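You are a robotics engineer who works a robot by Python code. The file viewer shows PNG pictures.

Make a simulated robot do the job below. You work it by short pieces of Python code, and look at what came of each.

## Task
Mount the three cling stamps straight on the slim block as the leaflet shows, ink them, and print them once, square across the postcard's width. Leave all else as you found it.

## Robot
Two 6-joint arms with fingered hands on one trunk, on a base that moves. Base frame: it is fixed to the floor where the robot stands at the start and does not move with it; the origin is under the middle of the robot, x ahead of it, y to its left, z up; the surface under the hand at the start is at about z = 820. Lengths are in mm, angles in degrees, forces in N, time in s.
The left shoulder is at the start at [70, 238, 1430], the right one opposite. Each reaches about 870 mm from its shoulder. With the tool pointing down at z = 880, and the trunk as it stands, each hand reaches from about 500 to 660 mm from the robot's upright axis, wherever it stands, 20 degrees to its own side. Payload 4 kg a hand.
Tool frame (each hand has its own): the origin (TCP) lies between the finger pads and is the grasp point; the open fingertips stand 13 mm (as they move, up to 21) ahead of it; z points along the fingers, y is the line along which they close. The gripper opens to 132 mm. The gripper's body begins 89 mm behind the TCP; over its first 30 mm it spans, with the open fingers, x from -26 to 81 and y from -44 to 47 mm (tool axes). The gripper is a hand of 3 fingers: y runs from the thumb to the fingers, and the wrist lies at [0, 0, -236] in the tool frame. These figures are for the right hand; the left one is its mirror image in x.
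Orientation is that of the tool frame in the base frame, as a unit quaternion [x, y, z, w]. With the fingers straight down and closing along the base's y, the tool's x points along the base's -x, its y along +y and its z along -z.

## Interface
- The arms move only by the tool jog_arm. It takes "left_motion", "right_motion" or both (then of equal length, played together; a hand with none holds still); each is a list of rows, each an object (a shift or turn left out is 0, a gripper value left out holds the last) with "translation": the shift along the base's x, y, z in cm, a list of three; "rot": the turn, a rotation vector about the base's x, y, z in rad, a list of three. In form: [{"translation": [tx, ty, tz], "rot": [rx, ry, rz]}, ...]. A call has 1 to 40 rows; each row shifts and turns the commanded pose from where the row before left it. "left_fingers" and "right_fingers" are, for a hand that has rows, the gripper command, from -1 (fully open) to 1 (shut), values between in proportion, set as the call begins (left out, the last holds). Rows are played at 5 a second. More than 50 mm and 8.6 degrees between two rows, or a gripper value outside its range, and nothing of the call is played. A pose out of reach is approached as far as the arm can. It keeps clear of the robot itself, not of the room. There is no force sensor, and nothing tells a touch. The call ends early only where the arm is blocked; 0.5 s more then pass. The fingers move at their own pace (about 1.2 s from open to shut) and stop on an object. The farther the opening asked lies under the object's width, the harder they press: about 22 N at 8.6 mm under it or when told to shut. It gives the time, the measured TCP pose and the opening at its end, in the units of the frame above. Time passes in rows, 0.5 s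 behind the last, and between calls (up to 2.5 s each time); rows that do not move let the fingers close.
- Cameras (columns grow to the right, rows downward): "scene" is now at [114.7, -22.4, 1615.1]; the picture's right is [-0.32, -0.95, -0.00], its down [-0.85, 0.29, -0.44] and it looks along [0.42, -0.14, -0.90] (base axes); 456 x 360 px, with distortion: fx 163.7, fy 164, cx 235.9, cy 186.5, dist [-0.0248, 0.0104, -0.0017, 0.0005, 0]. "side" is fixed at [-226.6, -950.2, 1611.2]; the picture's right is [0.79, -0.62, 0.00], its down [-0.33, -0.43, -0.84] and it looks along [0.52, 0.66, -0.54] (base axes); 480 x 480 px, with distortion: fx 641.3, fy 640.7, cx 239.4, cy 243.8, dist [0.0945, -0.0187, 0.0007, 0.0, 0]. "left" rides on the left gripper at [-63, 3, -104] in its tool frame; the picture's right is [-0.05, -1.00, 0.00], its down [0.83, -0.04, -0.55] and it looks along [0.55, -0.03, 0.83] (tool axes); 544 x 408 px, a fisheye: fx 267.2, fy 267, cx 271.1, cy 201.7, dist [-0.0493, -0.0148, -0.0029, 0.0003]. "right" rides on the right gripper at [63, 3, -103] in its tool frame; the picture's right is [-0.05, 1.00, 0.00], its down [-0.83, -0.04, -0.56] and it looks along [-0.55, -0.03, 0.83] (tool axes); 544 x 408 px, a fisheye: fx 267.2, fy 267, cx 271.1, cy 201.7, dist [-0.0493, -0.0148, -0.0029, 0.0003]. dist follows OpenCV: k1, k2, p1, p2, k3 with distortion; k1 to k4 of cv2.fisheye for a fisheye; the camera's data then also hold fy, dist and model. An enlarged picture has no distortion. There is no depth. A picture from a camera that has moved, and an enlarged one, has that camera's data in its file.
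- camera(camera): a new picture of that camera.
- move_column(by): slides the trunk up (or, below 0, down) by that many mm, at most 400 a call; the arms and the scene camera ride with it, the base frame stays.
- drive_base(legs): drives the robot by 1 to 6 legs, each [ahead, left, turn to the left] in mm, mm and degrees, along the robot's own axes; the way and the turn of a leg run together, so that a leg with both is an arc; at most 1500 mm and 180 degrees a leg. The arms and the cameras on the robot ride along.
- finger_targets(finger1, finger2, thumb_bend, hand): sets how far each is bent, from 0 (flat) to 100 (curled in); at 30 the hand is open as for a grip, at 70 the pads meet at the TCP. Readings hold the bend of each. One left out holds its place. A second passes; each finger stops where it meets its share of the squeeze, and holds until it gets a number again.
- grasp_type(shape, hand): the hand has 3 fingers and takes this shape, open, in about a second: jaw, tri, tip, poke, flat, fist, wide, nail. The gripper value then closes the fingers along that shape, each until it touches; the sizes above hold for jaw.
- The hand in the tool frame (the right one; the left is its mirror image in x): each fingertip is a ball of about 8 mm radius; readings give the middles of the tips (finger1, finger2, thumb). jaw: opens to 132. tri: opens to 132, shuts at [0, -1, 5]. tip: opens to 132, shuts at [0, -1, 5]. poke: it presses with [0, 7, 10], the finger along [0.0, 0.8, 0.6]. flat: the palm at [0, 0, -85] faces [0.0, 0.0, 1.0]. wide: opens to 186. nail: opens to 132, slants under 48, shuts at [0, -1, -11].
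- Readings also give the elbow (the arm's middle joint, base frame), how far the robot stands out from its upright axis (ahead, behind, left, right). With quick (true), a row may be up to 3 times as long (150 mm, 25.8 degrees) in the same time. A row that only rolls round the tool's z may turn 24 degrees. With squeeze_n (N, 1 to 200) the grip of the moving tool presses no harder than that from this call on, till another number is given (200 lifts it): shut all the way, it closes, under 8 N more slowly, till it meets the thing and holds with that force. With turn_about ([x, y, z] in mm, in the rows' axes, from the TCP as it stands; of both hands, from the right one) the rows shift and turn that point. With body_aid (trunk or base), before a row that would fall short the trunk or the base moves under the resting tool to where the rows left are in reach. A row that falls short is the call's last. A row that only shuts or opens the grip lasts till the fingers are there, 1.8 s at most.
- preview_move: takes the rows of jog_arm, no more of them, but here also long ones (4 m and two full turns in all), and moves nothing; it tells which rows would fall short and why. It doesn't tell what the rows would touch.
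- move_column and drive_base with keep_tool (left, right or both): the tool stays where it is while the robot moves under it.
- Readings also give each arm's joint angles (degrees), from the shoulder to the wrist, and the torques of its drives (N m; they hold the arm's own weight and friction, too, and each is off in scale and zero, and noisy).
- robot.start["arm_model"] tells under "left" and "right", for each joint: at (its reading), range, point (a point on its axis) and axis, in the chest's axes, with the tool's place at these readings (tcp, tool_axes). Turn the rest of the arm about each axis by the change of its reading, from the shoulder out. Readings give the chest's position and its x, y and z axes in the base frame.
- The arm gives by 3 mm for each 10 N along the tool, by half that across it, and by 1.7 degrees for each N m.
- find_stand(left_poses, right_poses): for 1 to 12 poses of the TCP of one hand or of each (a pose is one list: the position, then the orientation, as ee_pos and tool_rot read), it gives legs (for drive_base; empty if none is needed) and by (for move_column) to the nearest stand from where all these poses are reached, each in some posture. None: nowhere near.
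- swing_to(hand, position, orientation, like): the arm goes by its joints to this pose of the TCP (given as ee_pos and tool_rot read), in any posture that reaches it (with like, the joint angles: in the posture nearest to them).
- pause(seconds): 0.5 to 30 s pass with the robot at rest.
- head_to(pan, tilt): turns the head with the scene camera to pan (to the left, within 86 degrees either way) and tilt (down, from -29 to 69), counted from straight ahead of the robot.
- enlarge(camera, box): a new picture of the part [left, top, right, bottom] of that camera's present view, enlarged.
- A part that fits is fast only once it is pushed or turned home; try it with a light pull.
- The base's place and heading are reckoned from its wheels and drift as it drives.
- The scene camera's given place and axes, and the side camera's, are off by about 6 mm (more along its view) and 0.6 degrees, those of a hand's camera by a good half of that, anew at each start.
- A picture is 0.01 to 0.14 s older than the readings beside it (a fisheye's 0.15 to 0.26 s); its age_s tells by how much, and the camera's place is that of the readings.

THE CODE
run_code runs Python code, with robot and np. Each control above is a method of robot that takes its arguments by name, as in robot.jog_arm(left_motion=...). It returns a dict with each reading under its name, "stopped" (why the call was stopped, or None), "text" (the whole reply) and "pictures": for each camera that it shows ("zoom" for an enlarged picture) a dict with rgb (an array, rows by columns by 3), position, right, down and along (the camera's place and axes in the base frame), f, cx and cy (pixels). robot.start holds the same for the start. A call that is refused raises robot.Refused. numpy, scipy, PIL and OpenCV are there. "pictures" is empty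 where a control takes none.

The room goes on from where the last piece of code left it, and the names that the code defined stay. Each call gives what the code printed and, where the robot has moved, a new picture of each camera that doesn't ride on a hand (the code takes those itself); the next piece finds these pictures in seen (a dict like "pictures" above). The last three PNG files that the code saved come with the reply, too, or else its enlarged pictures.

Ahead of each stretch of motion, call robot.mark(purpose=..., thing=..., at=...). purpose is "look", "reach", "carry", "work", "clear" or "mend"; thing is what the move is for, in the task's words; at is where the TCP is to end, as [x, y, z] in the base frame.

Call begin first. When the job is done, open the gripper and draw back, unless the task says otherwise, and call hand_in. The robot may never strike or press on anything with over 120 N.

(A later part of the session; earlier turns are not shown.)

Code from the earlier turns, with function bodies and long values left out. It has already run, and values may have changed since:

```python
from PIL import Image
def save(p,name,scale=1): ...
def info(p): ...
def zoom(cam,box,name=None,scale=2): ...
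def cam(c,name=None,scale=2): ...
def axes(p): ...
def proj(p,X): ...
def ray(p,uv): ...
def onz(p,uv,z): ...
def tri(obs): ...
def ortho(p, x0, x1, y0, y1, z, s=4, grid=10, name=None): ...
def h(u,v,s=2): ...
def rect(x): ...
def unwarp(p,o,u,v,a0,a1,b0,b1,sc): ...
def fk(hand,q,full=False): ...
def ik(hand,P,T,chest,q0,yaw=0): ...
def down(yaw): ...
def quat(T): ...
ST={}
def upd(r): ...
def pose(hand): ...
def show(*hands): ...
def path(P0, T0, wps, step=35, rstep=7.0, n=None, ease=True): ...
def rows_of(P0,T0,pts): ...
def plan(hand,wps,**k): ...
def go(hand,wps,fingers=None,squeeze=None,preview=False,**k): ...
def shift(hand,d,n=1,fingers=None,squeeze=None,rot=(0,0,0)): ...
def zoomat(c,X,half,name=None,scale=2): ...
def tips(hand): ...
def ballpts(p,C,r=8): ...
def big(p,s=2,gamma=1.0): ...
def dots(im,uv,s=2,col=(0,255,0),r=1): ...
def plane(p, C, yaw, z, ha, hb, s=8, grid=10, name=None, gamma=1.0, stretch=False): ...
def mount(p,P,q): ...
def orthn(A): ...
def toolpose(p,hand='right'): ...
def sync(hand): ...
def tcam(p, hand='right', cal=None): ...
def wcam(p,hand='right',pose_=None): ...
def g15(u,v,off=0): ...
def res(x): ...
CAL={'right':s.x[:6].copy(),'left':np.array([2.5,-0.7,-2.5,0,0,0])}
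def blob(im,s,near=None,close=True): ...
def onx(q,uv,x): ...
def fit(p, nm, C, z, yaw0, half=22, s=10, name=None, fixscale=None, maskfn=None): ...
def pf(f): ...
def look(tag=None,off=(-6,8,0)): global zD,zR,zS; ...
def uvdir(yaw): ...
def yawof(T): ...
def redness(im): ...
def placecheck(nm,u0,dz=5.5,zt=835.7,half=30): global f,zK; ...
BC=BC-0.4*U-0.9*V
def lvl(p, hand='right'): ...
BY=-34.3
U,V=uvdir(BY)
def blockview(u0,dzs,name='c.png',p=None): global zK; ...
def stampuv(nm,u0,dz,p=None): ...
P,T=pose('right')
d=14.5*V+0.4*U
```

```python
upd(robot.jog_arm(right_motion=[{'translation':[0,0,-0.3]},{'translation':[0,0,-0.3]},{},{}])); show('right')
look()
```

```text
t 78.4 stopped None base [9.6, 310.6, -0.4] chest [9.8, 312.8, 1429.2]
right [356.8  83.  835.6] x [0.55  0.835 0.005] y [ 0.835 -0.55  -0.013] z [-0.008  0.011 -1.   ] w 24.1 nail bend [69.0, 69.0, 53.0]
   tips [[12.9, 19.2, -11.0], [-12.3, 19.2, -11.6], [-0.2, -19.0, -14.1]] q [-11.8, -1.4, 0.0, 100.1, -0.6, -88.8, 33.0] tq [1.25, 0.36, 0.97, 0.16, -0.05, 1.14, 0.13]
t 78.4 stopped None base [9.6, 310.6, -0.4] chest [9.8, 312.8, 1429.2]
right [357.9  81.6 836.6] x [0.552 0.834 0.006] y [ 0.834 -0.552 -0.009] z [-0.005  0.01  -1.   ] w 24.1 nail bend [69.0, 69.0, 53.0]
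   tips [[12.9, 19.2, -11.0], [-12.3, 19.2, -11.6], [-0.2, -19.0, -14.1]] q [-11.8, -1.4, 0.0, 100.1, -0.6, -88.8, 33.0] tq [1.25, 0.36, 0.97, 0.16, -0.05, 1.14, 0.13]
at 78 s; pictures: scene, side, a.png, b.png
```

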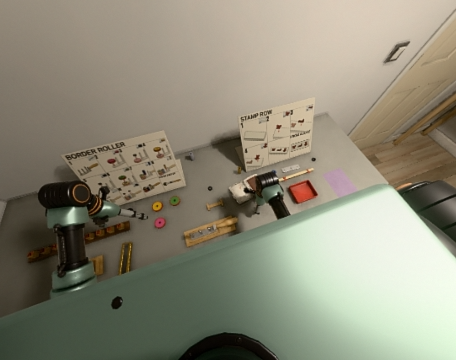

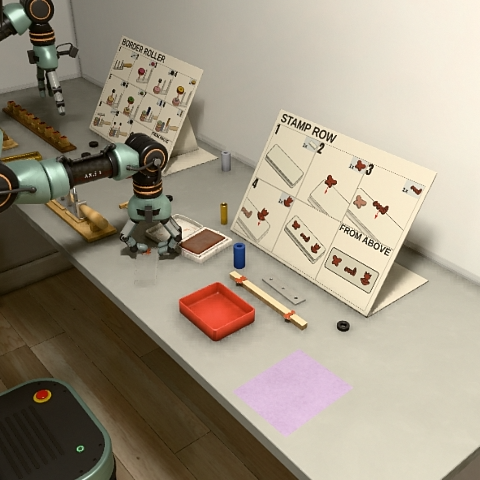

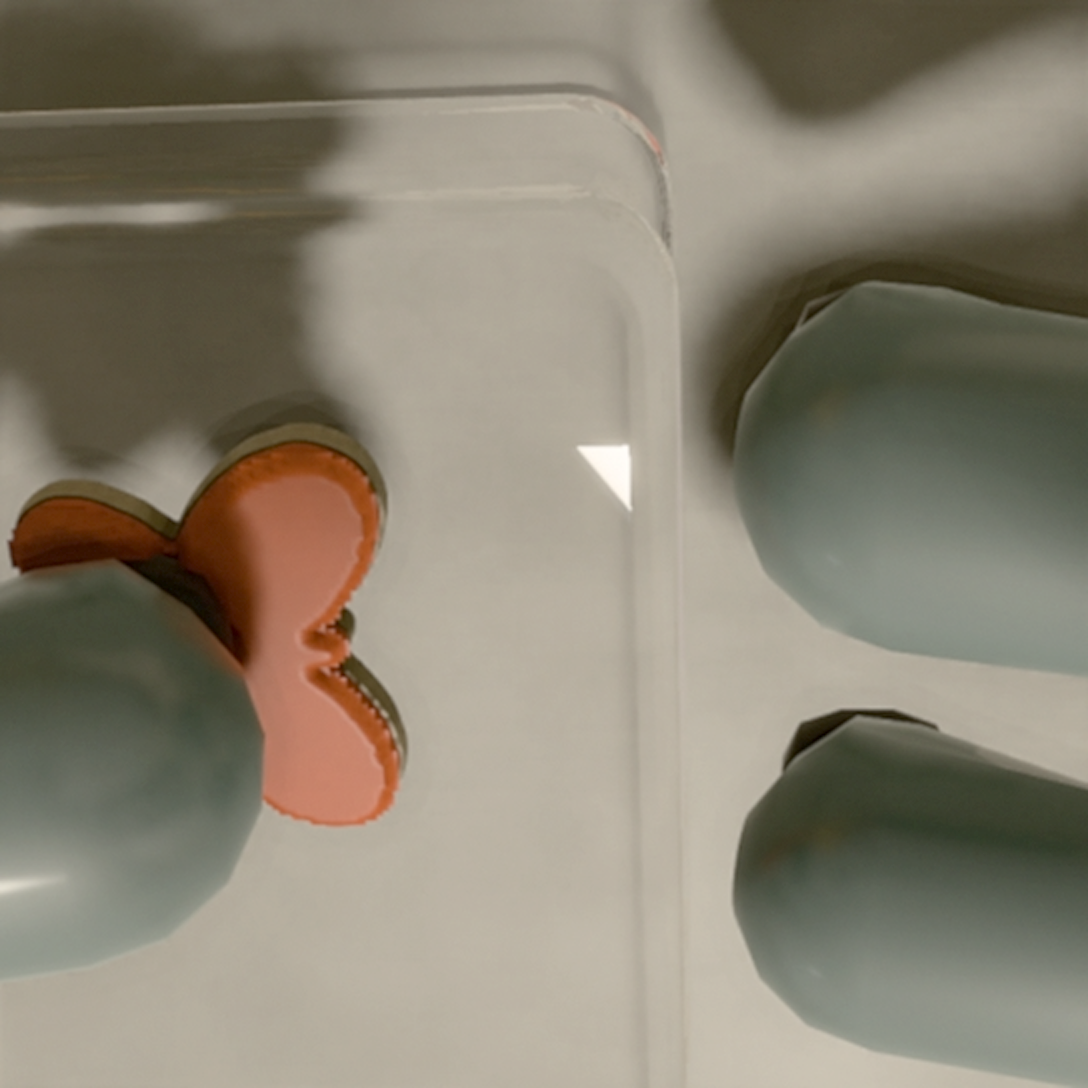

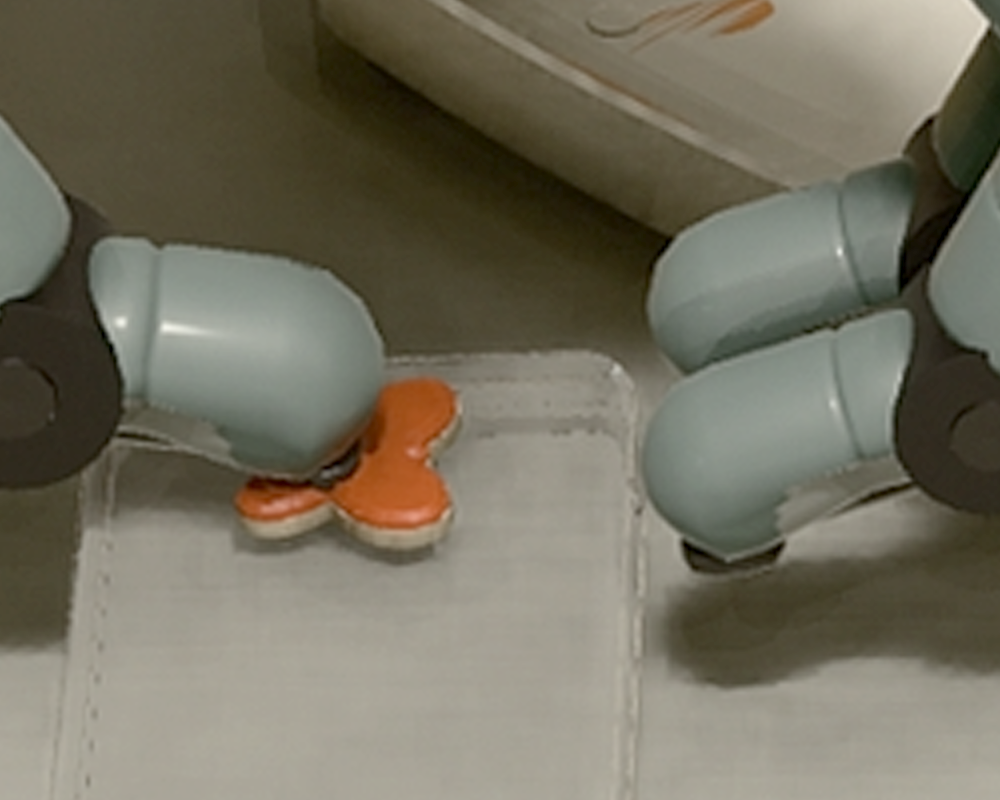

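```python
d=-10.5*V
upd(robot.jog_arm(right_motion=[{'translation':[0,0,0.7]},{'translation':[0,0,0.7]},{'translation':[d[0]/20,d[1]/20,0]},{'translation':[d[0]/20,d[1]/20,0]},{'translation':[0,0,-0.25]},{'translation':[0,0,-0.22]}]))
look(); blockview(-39,0.6); f=stampuv('but',-39,3.9); zRa=zR; zDa=zoomat('side',[325,55,835],45); zKa=zK
```

```text
t 80.1 stopped None base [9.6, 310.6, -0.4] chest [13.3, 311.2, 1428.6]
right [350.6  85.8 838.8] x [0.554 0.833 0.003] y [ 0.833 -0.554 -0.005] z [-0.003  0.005 -1.   ] w 23.6 nail bend [69.0, 69.0, 52.0]
   tips [[12.9, 19.2, -11.0], [-12.3, 19.2, -11.6], [0.3, -21.9, -11.9]] q [-13.8, -2.9, 0.0, 102.5, -2.4, -88.8, 32.8] tq [2.38, -1.01, 0.73, 5.56, 0.01, 0.0, 0.09]
but ([-13.6, 10.69], np.float64(-32.0), np.float64(0.973), 0.22) u -40.17 v -17.26 yaw 2.3
at 80 s; pictures: scene, side, a.png, b.png, c.png
```

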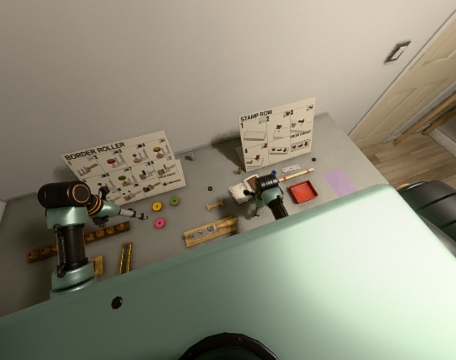

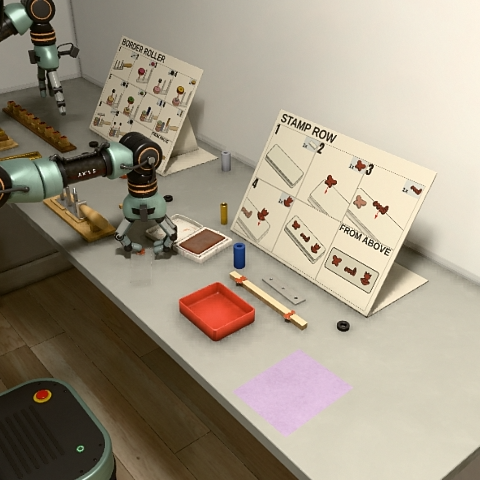

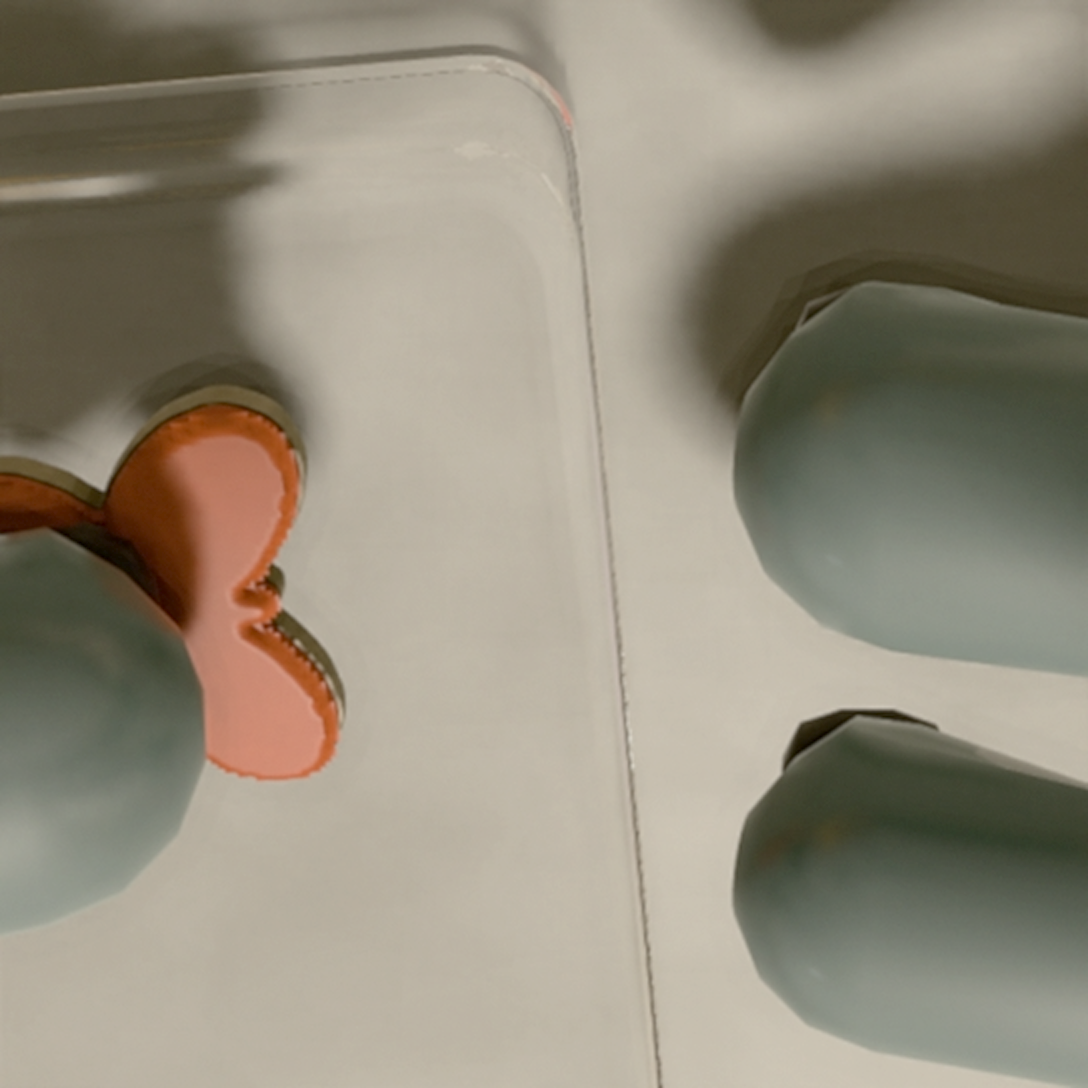

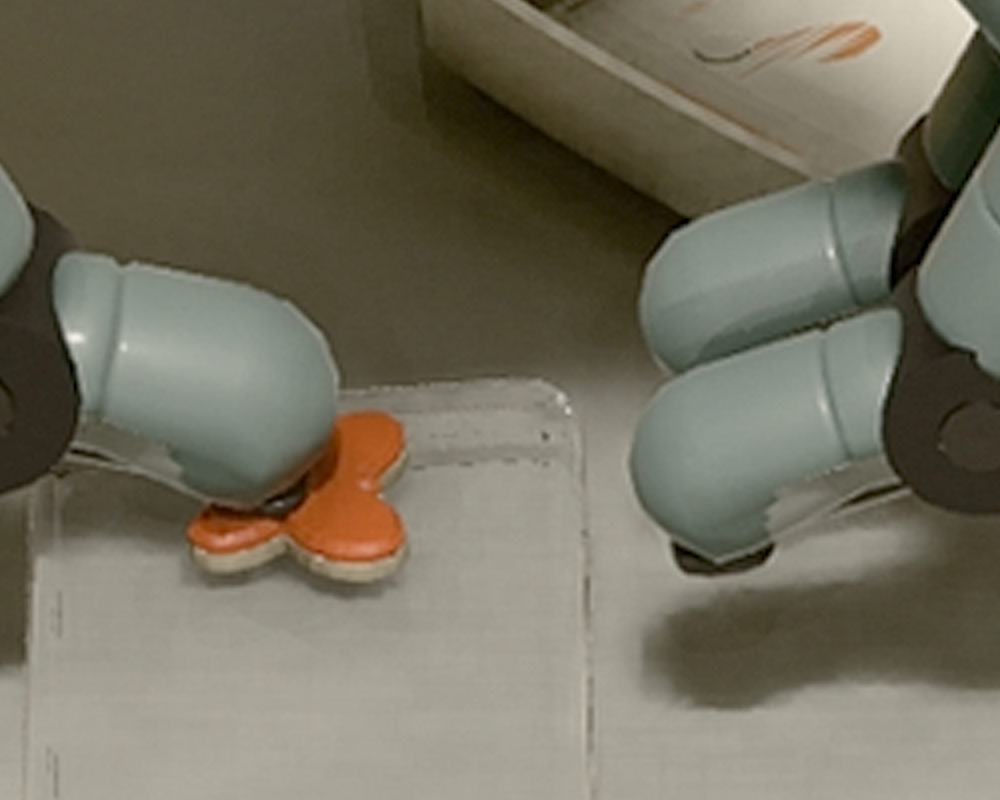

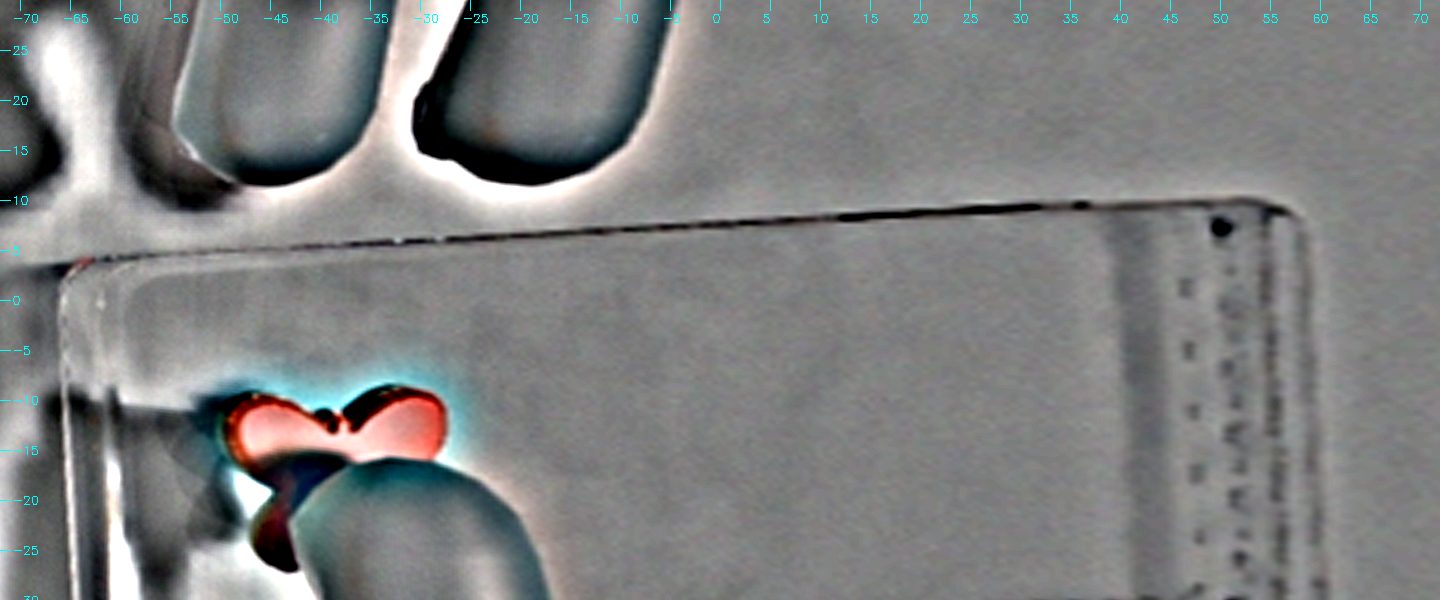

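```python
upd(robot.jog_arm(right_motion=[{'translation':[0,0,0.4]},{'translation':[0,0,0.3]},{}]))
BY=-31.5; U,V=uvdir(BY)
look(); zK=zoomat('right',[325,62,835],150)
plane(lvl(zK),39*U-17*V,BY,-6.5,72,30,s=10,grid=5,stretch=True,name='c.png'); f=stampuv('but',-39,-3.2)
```

```text
t 81.0 stopped None base [9.6, 310.6, -0.4] chest [13.6, 310.8, 1428.6]
right [349.8  86.5 843.3] x [0.554 0.832 0.002] y [ 0.832 -0.554 -0.004] z [-0.002  0.004 -1.   ] w 22.8 nail bend [69.0, 69.0, 52.0]
   tips [[12.9, 19.2, -11.0], [-12.3, 19.2, -11.6], [-0.2, -21.4, -12.7]] q [-13.9, -3.0, 0.0, 103.6, -2.6, -89.6, 32.7] tq [3.27, -1.25, 0.55, 8.06, -0.01, -0.09, 0.05]
but ([-15.96, 9.76], np.float64(-31.9), np.float64(1.004), 0.21) u -38.98 v -18.71 yaw -0.4
at 81 s; pictures: scene, side, a.png, b.png, c.png
```

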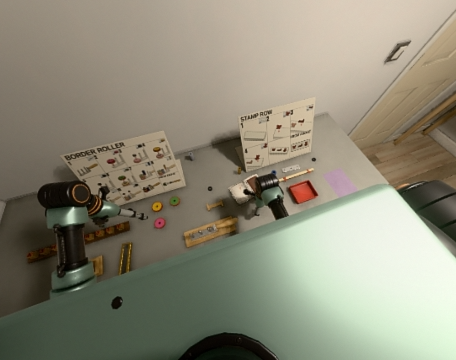

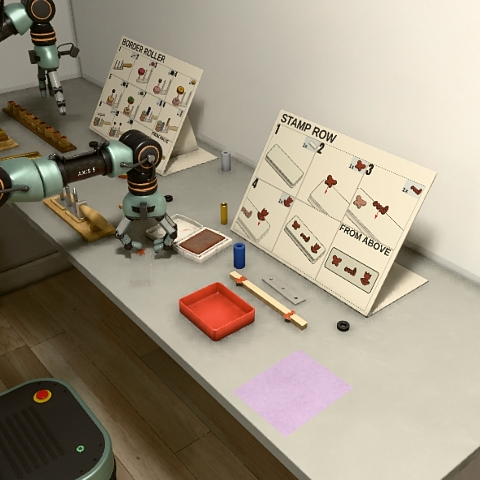

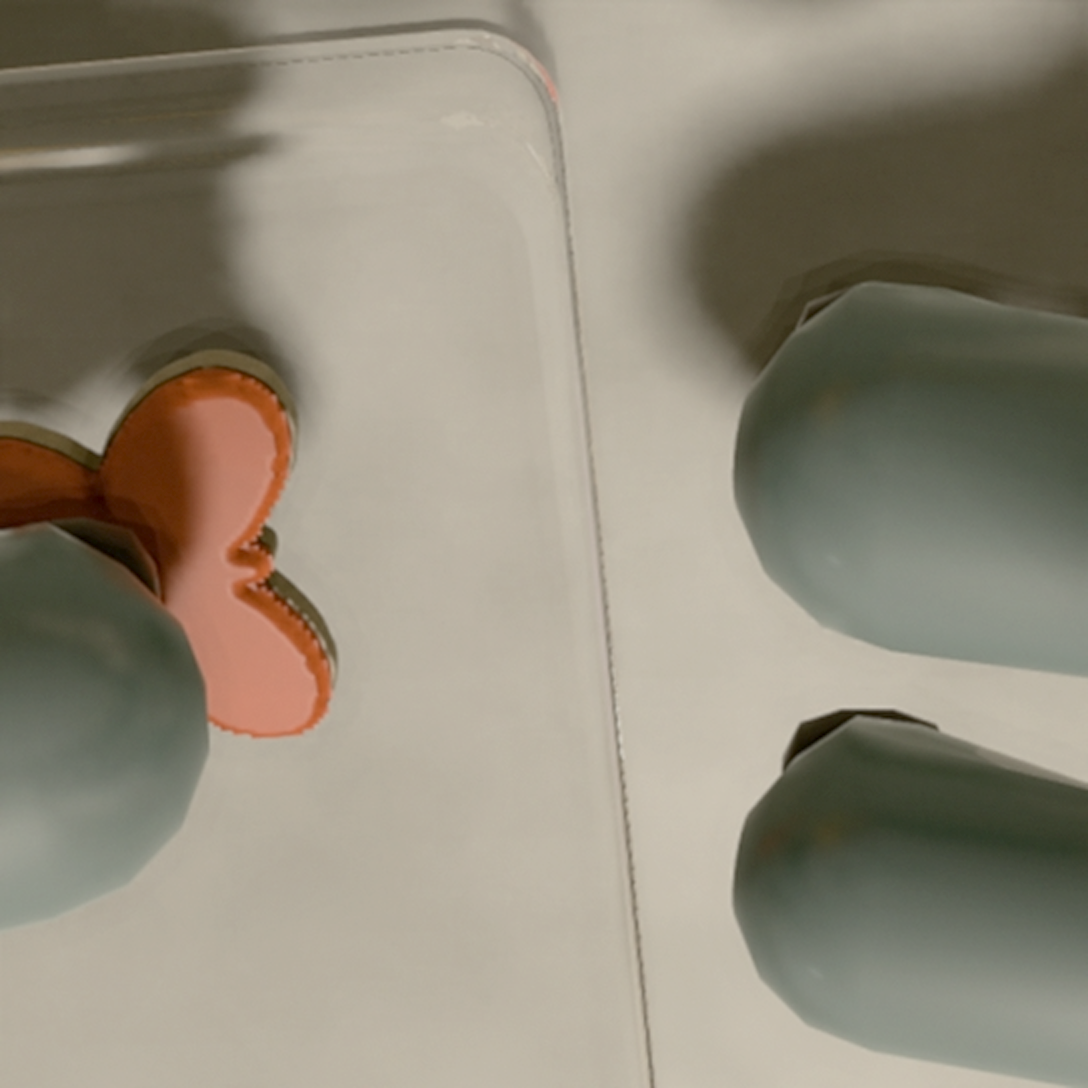

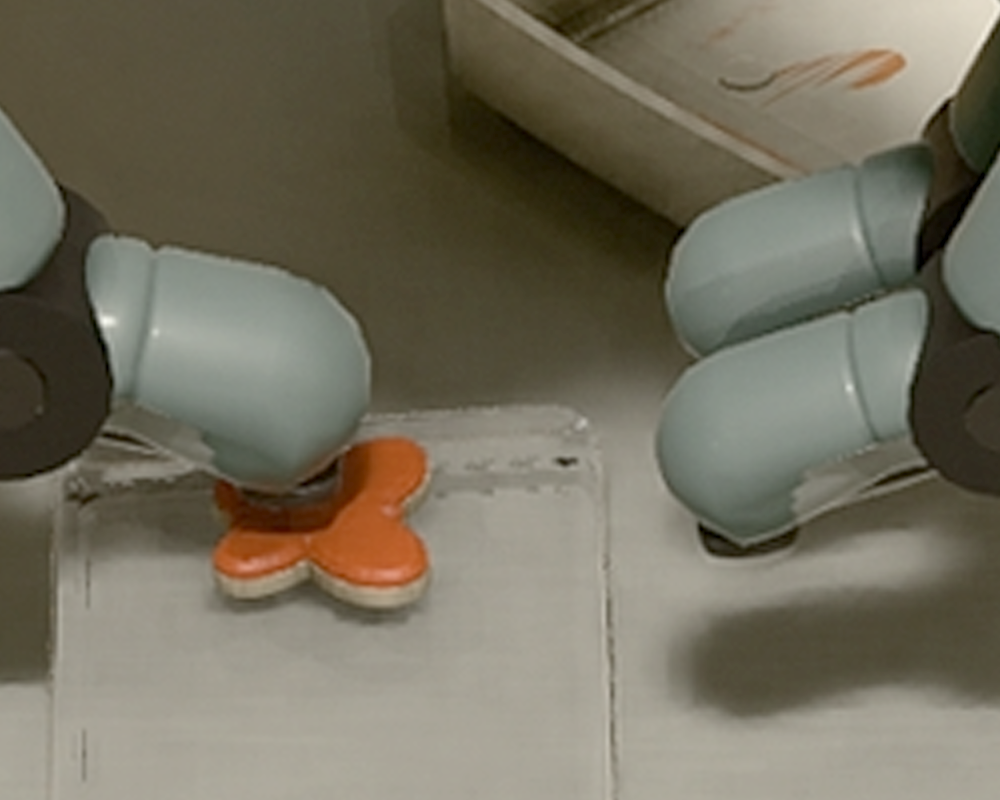

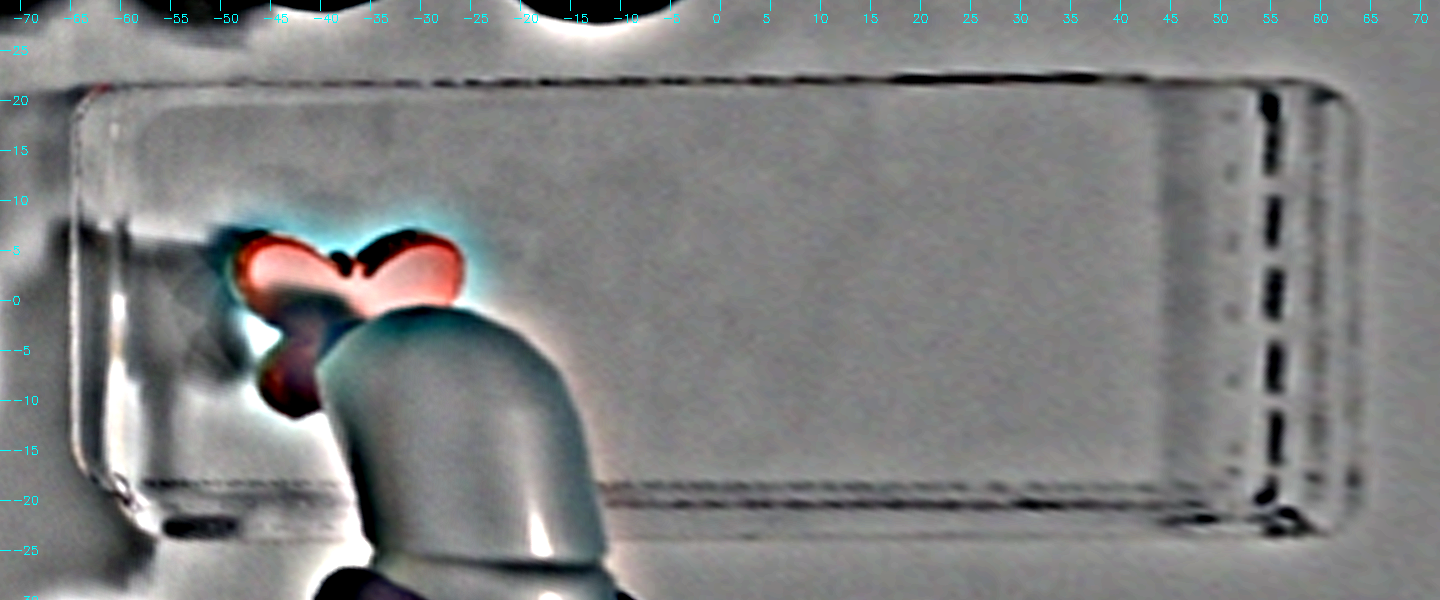

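```python
d=-12.6*V
upd(robot.jog_arm(right_motion=[{'translation':[d[0]/20,d[1]/20,0]},{'translation':[d[0]/20,d[1]/20,0]},{'translation':[0,0,-0.3]},{'translation':[0,0,-0.28]}]))
look(); zRa=zR; zDa=zoomat('side',[320,60,835],45); zKa=zoomat('right',[325,62,835],150)
a=plane(lvl(zKa),39*U-6*V,BY,0,72,30,s=10,grid=5,stretch=True,name='c.png'); f=stampuv('but',-39,3.3)
```

```text
t 82.2 stopped None base [9.7, 310.6, -0.4] chest [13.5, 310.4, 1429.8]
right [340.   94.1 837.1] x [0.553 0.833 0.002] y [ 0.833 -0.553 -0.003] z [-0.002  0.003 -1.   ] w 22.8 nail bend [69.0, 69.0, 52.0]
   tips [[12.9, 19.2, -11.0], [-12.3, 19.2, -11.6], [-0.2, -21.4, -12.7]] q [-15.7, -4.4, 0.0, 103.9, -3.9, -88.2, 32.3] tq [3.61, -1.1, 0.82, 7.36, 0.16, 0.07, 0.09]
but ([-3.7, 4.67], np.float64(-31.5), np.float64(0.978), 0.18) u -41.05 v -5.6 yaw -0.0
at 82 s; pictures: scene, side, a.png, b.png, c.png
```

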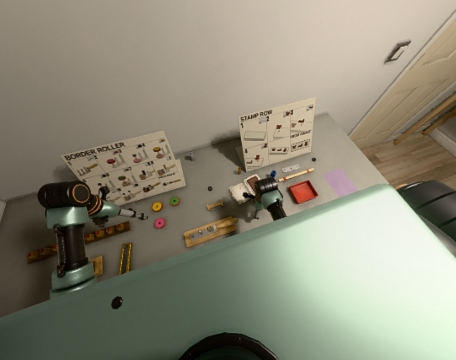

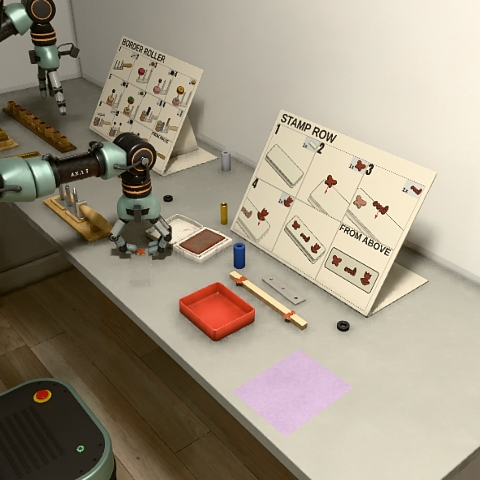

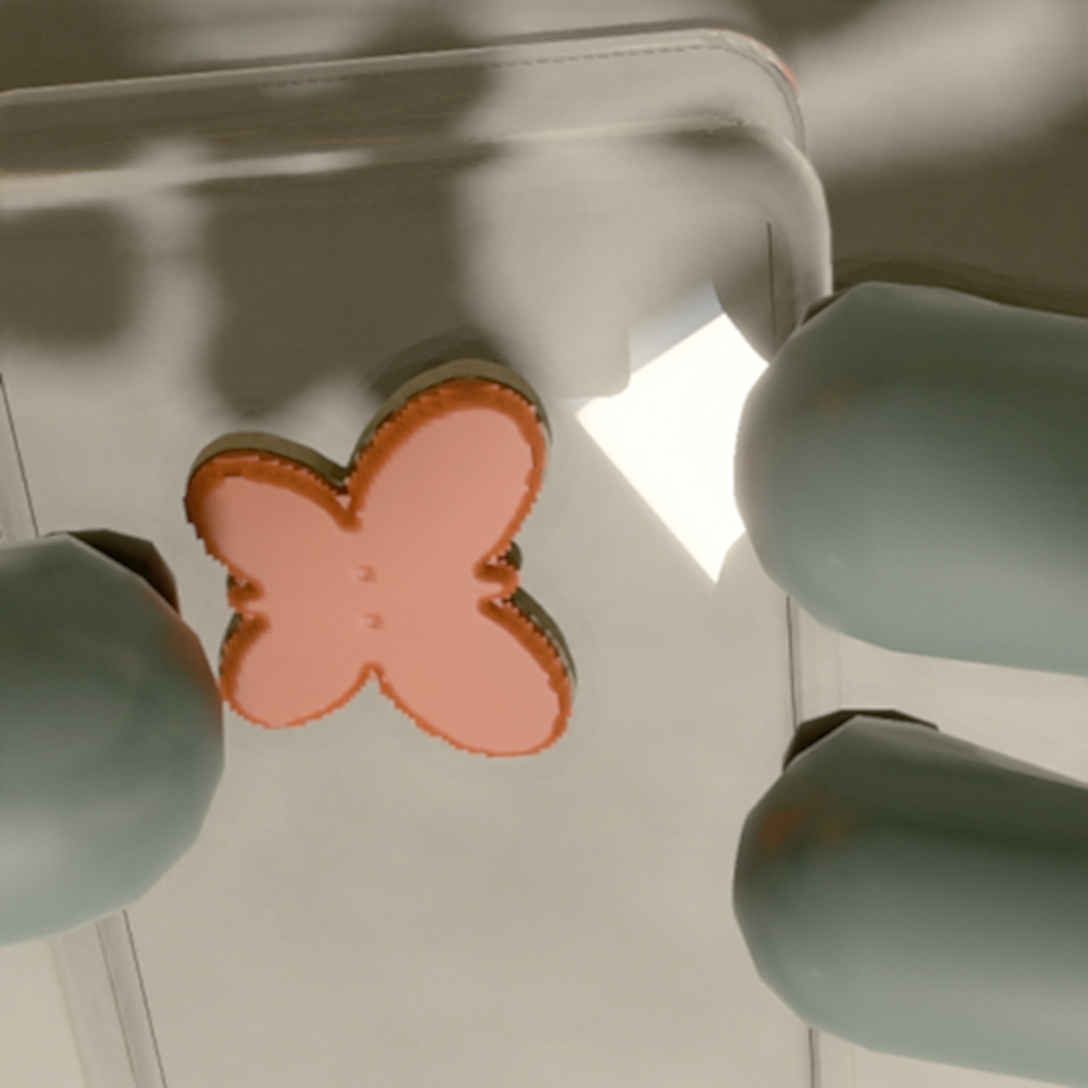

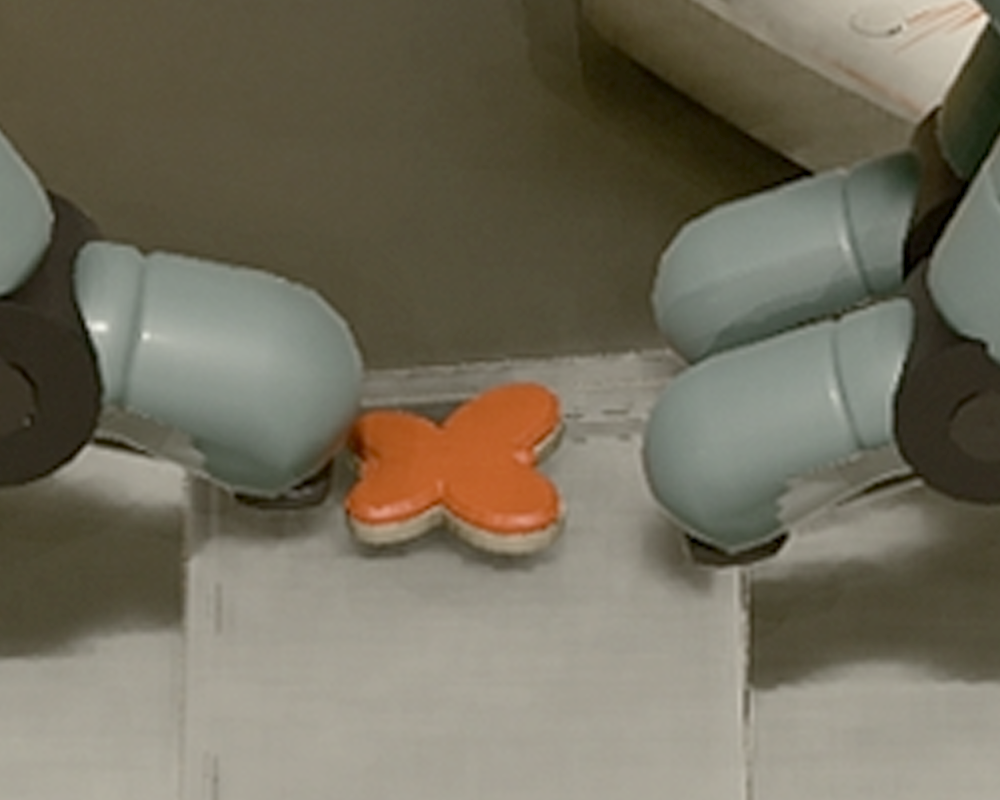

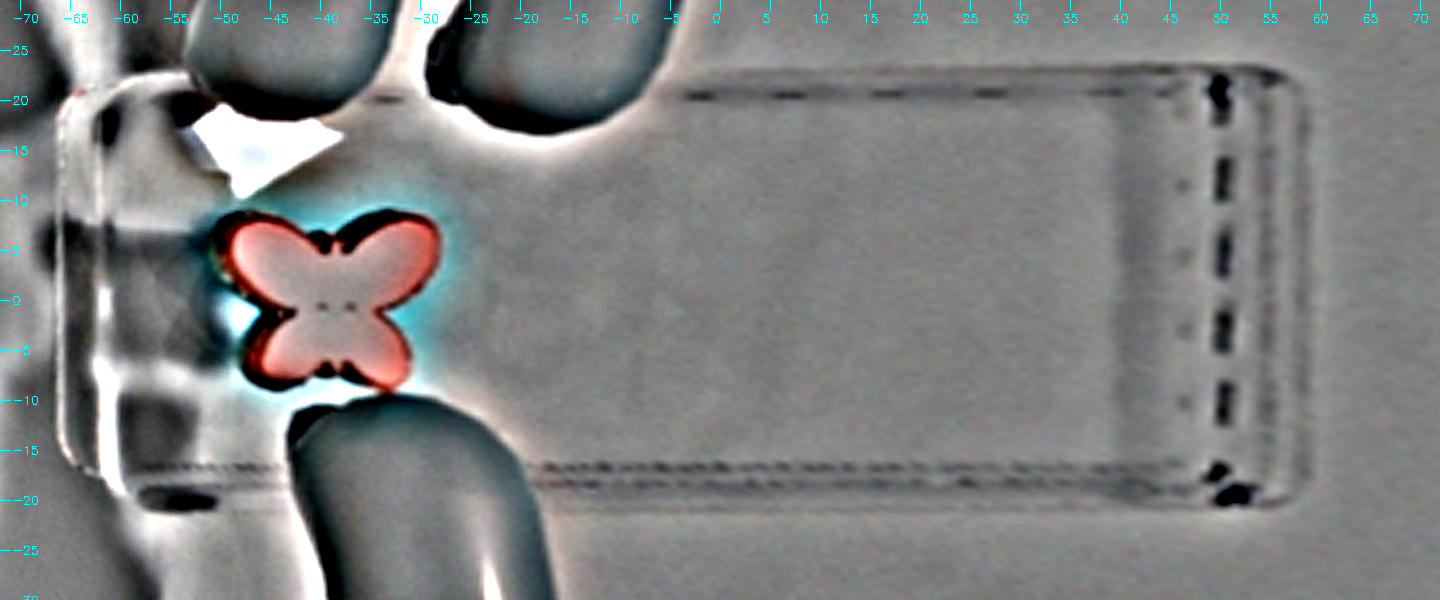

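```python
d=3.2*V
upd(robot.jog_arm(right_motion=[{'translation':[0,0,-0.21]},{'translation':[d[0]/20,d[1]/20,0]},{'translation':[d[0]/20,d[1]/20,0]}]))
look(); zRb=zR; zDb=zoomat('side',[320,60,835],45); zKb=zoomat('right',[325,62,835],150)
a=plane(lvl(zKb),39*U-7*V,BY,0,72,30,s=10,grid=5,stretch=True,name='c.png'); f=stampuv('but',-39,3.3)
Image.fromarray(np.hstack([big(zDa,3,0.7)[350:1200,350:1050],big(zDb,3,0.7)[350:1200,350:1050]])).save('b.png')
```

```text
t 83.1 stopped None base [9.6, 310.6, -0.4] chest [13.0, 310.8, 1429.8]
right [340.5  92.3 834.9] x [0.555 0.832 0.002] y [ 0.832 -0.555 -0.003] z [-0.001  0.003 -1.   ] w 22.9 nail bend [69.0, 69.0, 52.0]
   tips [[12.9, 19.2, -11.0], [-12.3, 19.2, -11.6], [-0.2, -21.4, -12.7]] q [-15.3, -4.0, 0.0, 103.2, -3.6, -87.9, 32.5] tq [4.24, -0.7, 0.94, 7.74, -0.1, 0.07, 0.07]
but ([-5.36, 3.47], np.float64(-31.9), np.float64(1.015), 0.17) u -39.16 v -6.39 yaw -0.4
at 83 s; pictures: scene, side, a.png, c.png, b.png
```

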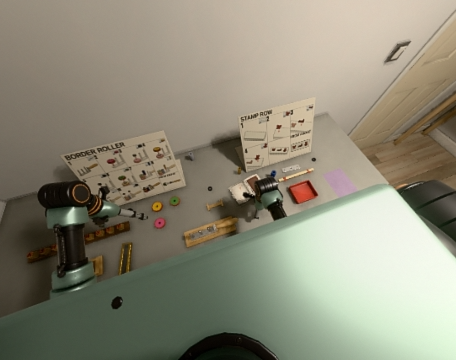

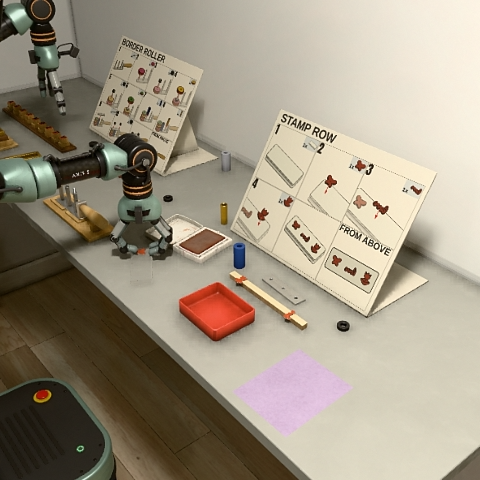

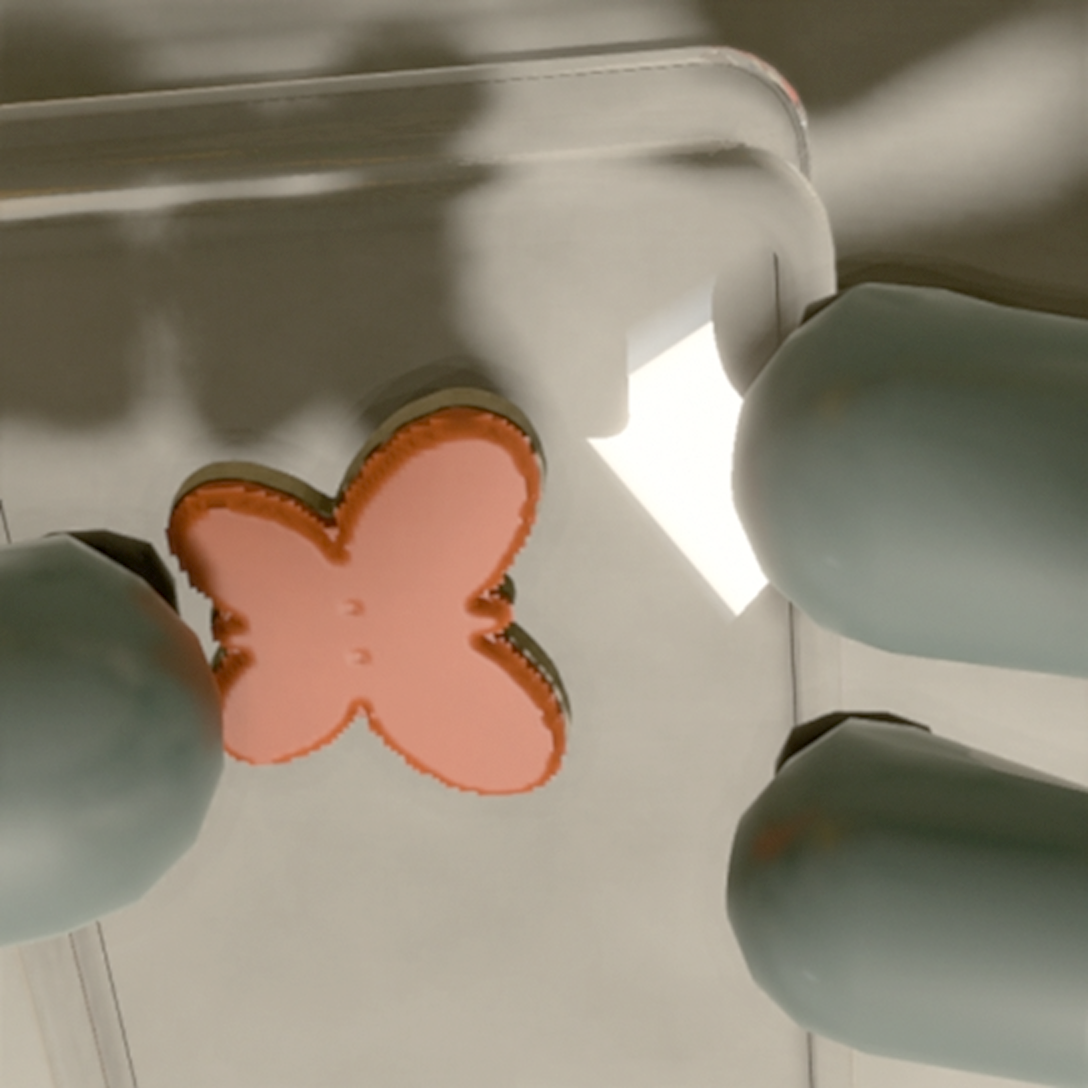

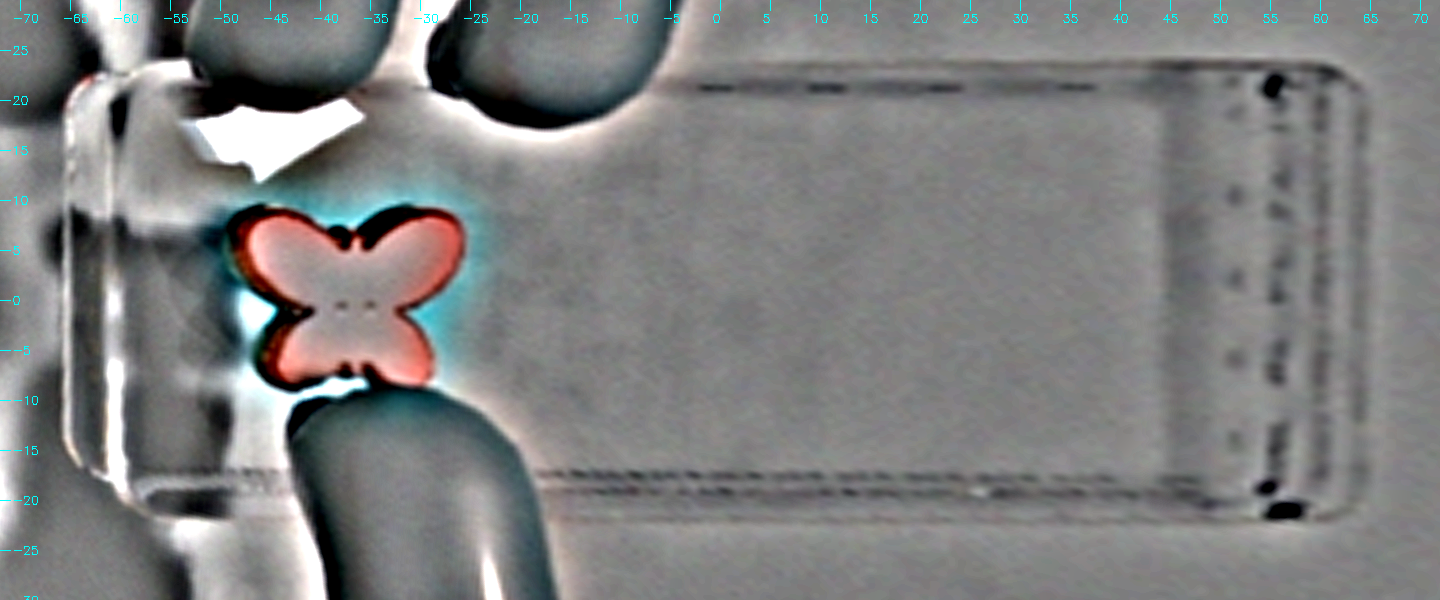

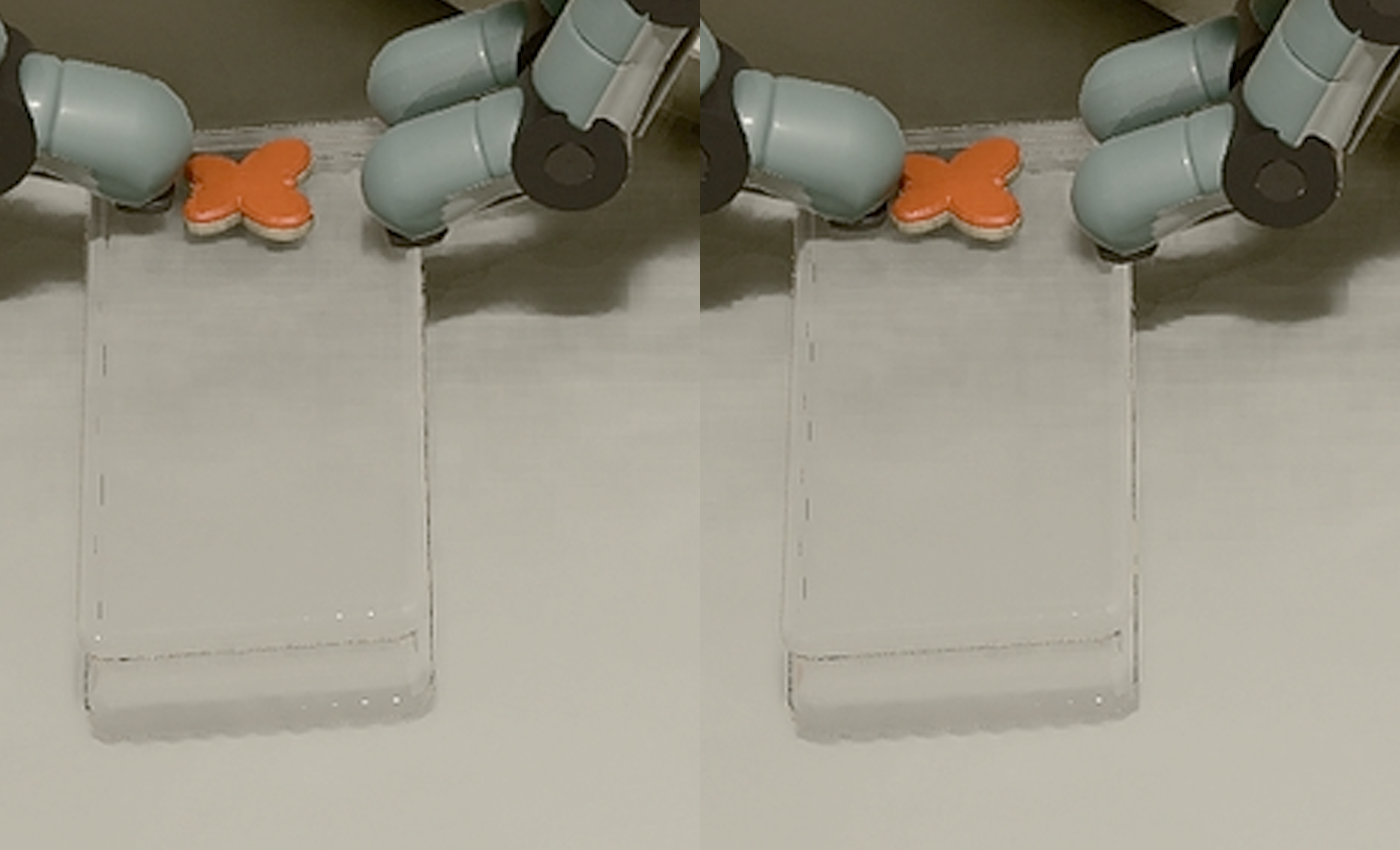

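```python
shift('right',[0,0,1.8],1)
look(); zDa=zoomat('side',[320,60,835],45); zKa=zoomat('right',[325,62,835],150)
a=plane(lvl(zKa),39*U-7*V,BY,0,72,30,s=10,grid=5,stretch=True,name='c.png'); f=stampuv('but',-39,3.3)
```

```text
t 83.6 stopped None base [9.6, 310.6, -0.4] chest [13.5, 310.5, 1429.8]
right [340.6  92.1 835.1] x [0.552 0.834 0.002] y [ 0.834 -0.552 -0.004] z [-0.002  0.004 -1.   ] w 22.9 nail bend [69.0, 69.0, 53.0]
   tips [[12.9, 19.2, -11.0], [-12.5, 20.2, -10.9], [0.2, -20.4, -11.5]] q [-15.3, -4.1, 0.0, 103.4, -3.7, -88.2, 32.4] tq [4.05, -1.73, 0.51, 8.13, 0.05, -0.04, -0.02]
t 83.6 stopped None base [9.6, 310.6, -0.4] chest [13.5, 310.5, 1429.8]
right [341.9  91.4 836.5] x [0.554 0.833 0.001] y [ 0.833 -0.554 -0.002] z [-0.001  0.002 -1.   ] w 22.9 nail bend [69.0, 69.0, 53.0]
   tips [[12.9, 19.2, -11.0], [-12.5, 20.2, -10.9], [0.2, -20.4, -11.5]] q [-15.3, -4.1, 0.0, 103.4, -3.7, -88.2, 32.4] tq [4.05, -1.73, 0.51, 8.13, 0.05, -0.04, -0.02]
but ([-5.16, 3.29], np.float64(-32.0), np.float64(1.014), 0.17) u -39.11 v -6.11 yaw -0.5
at 84 s; pictures: scene, side, a.png, b.png, c.png
```

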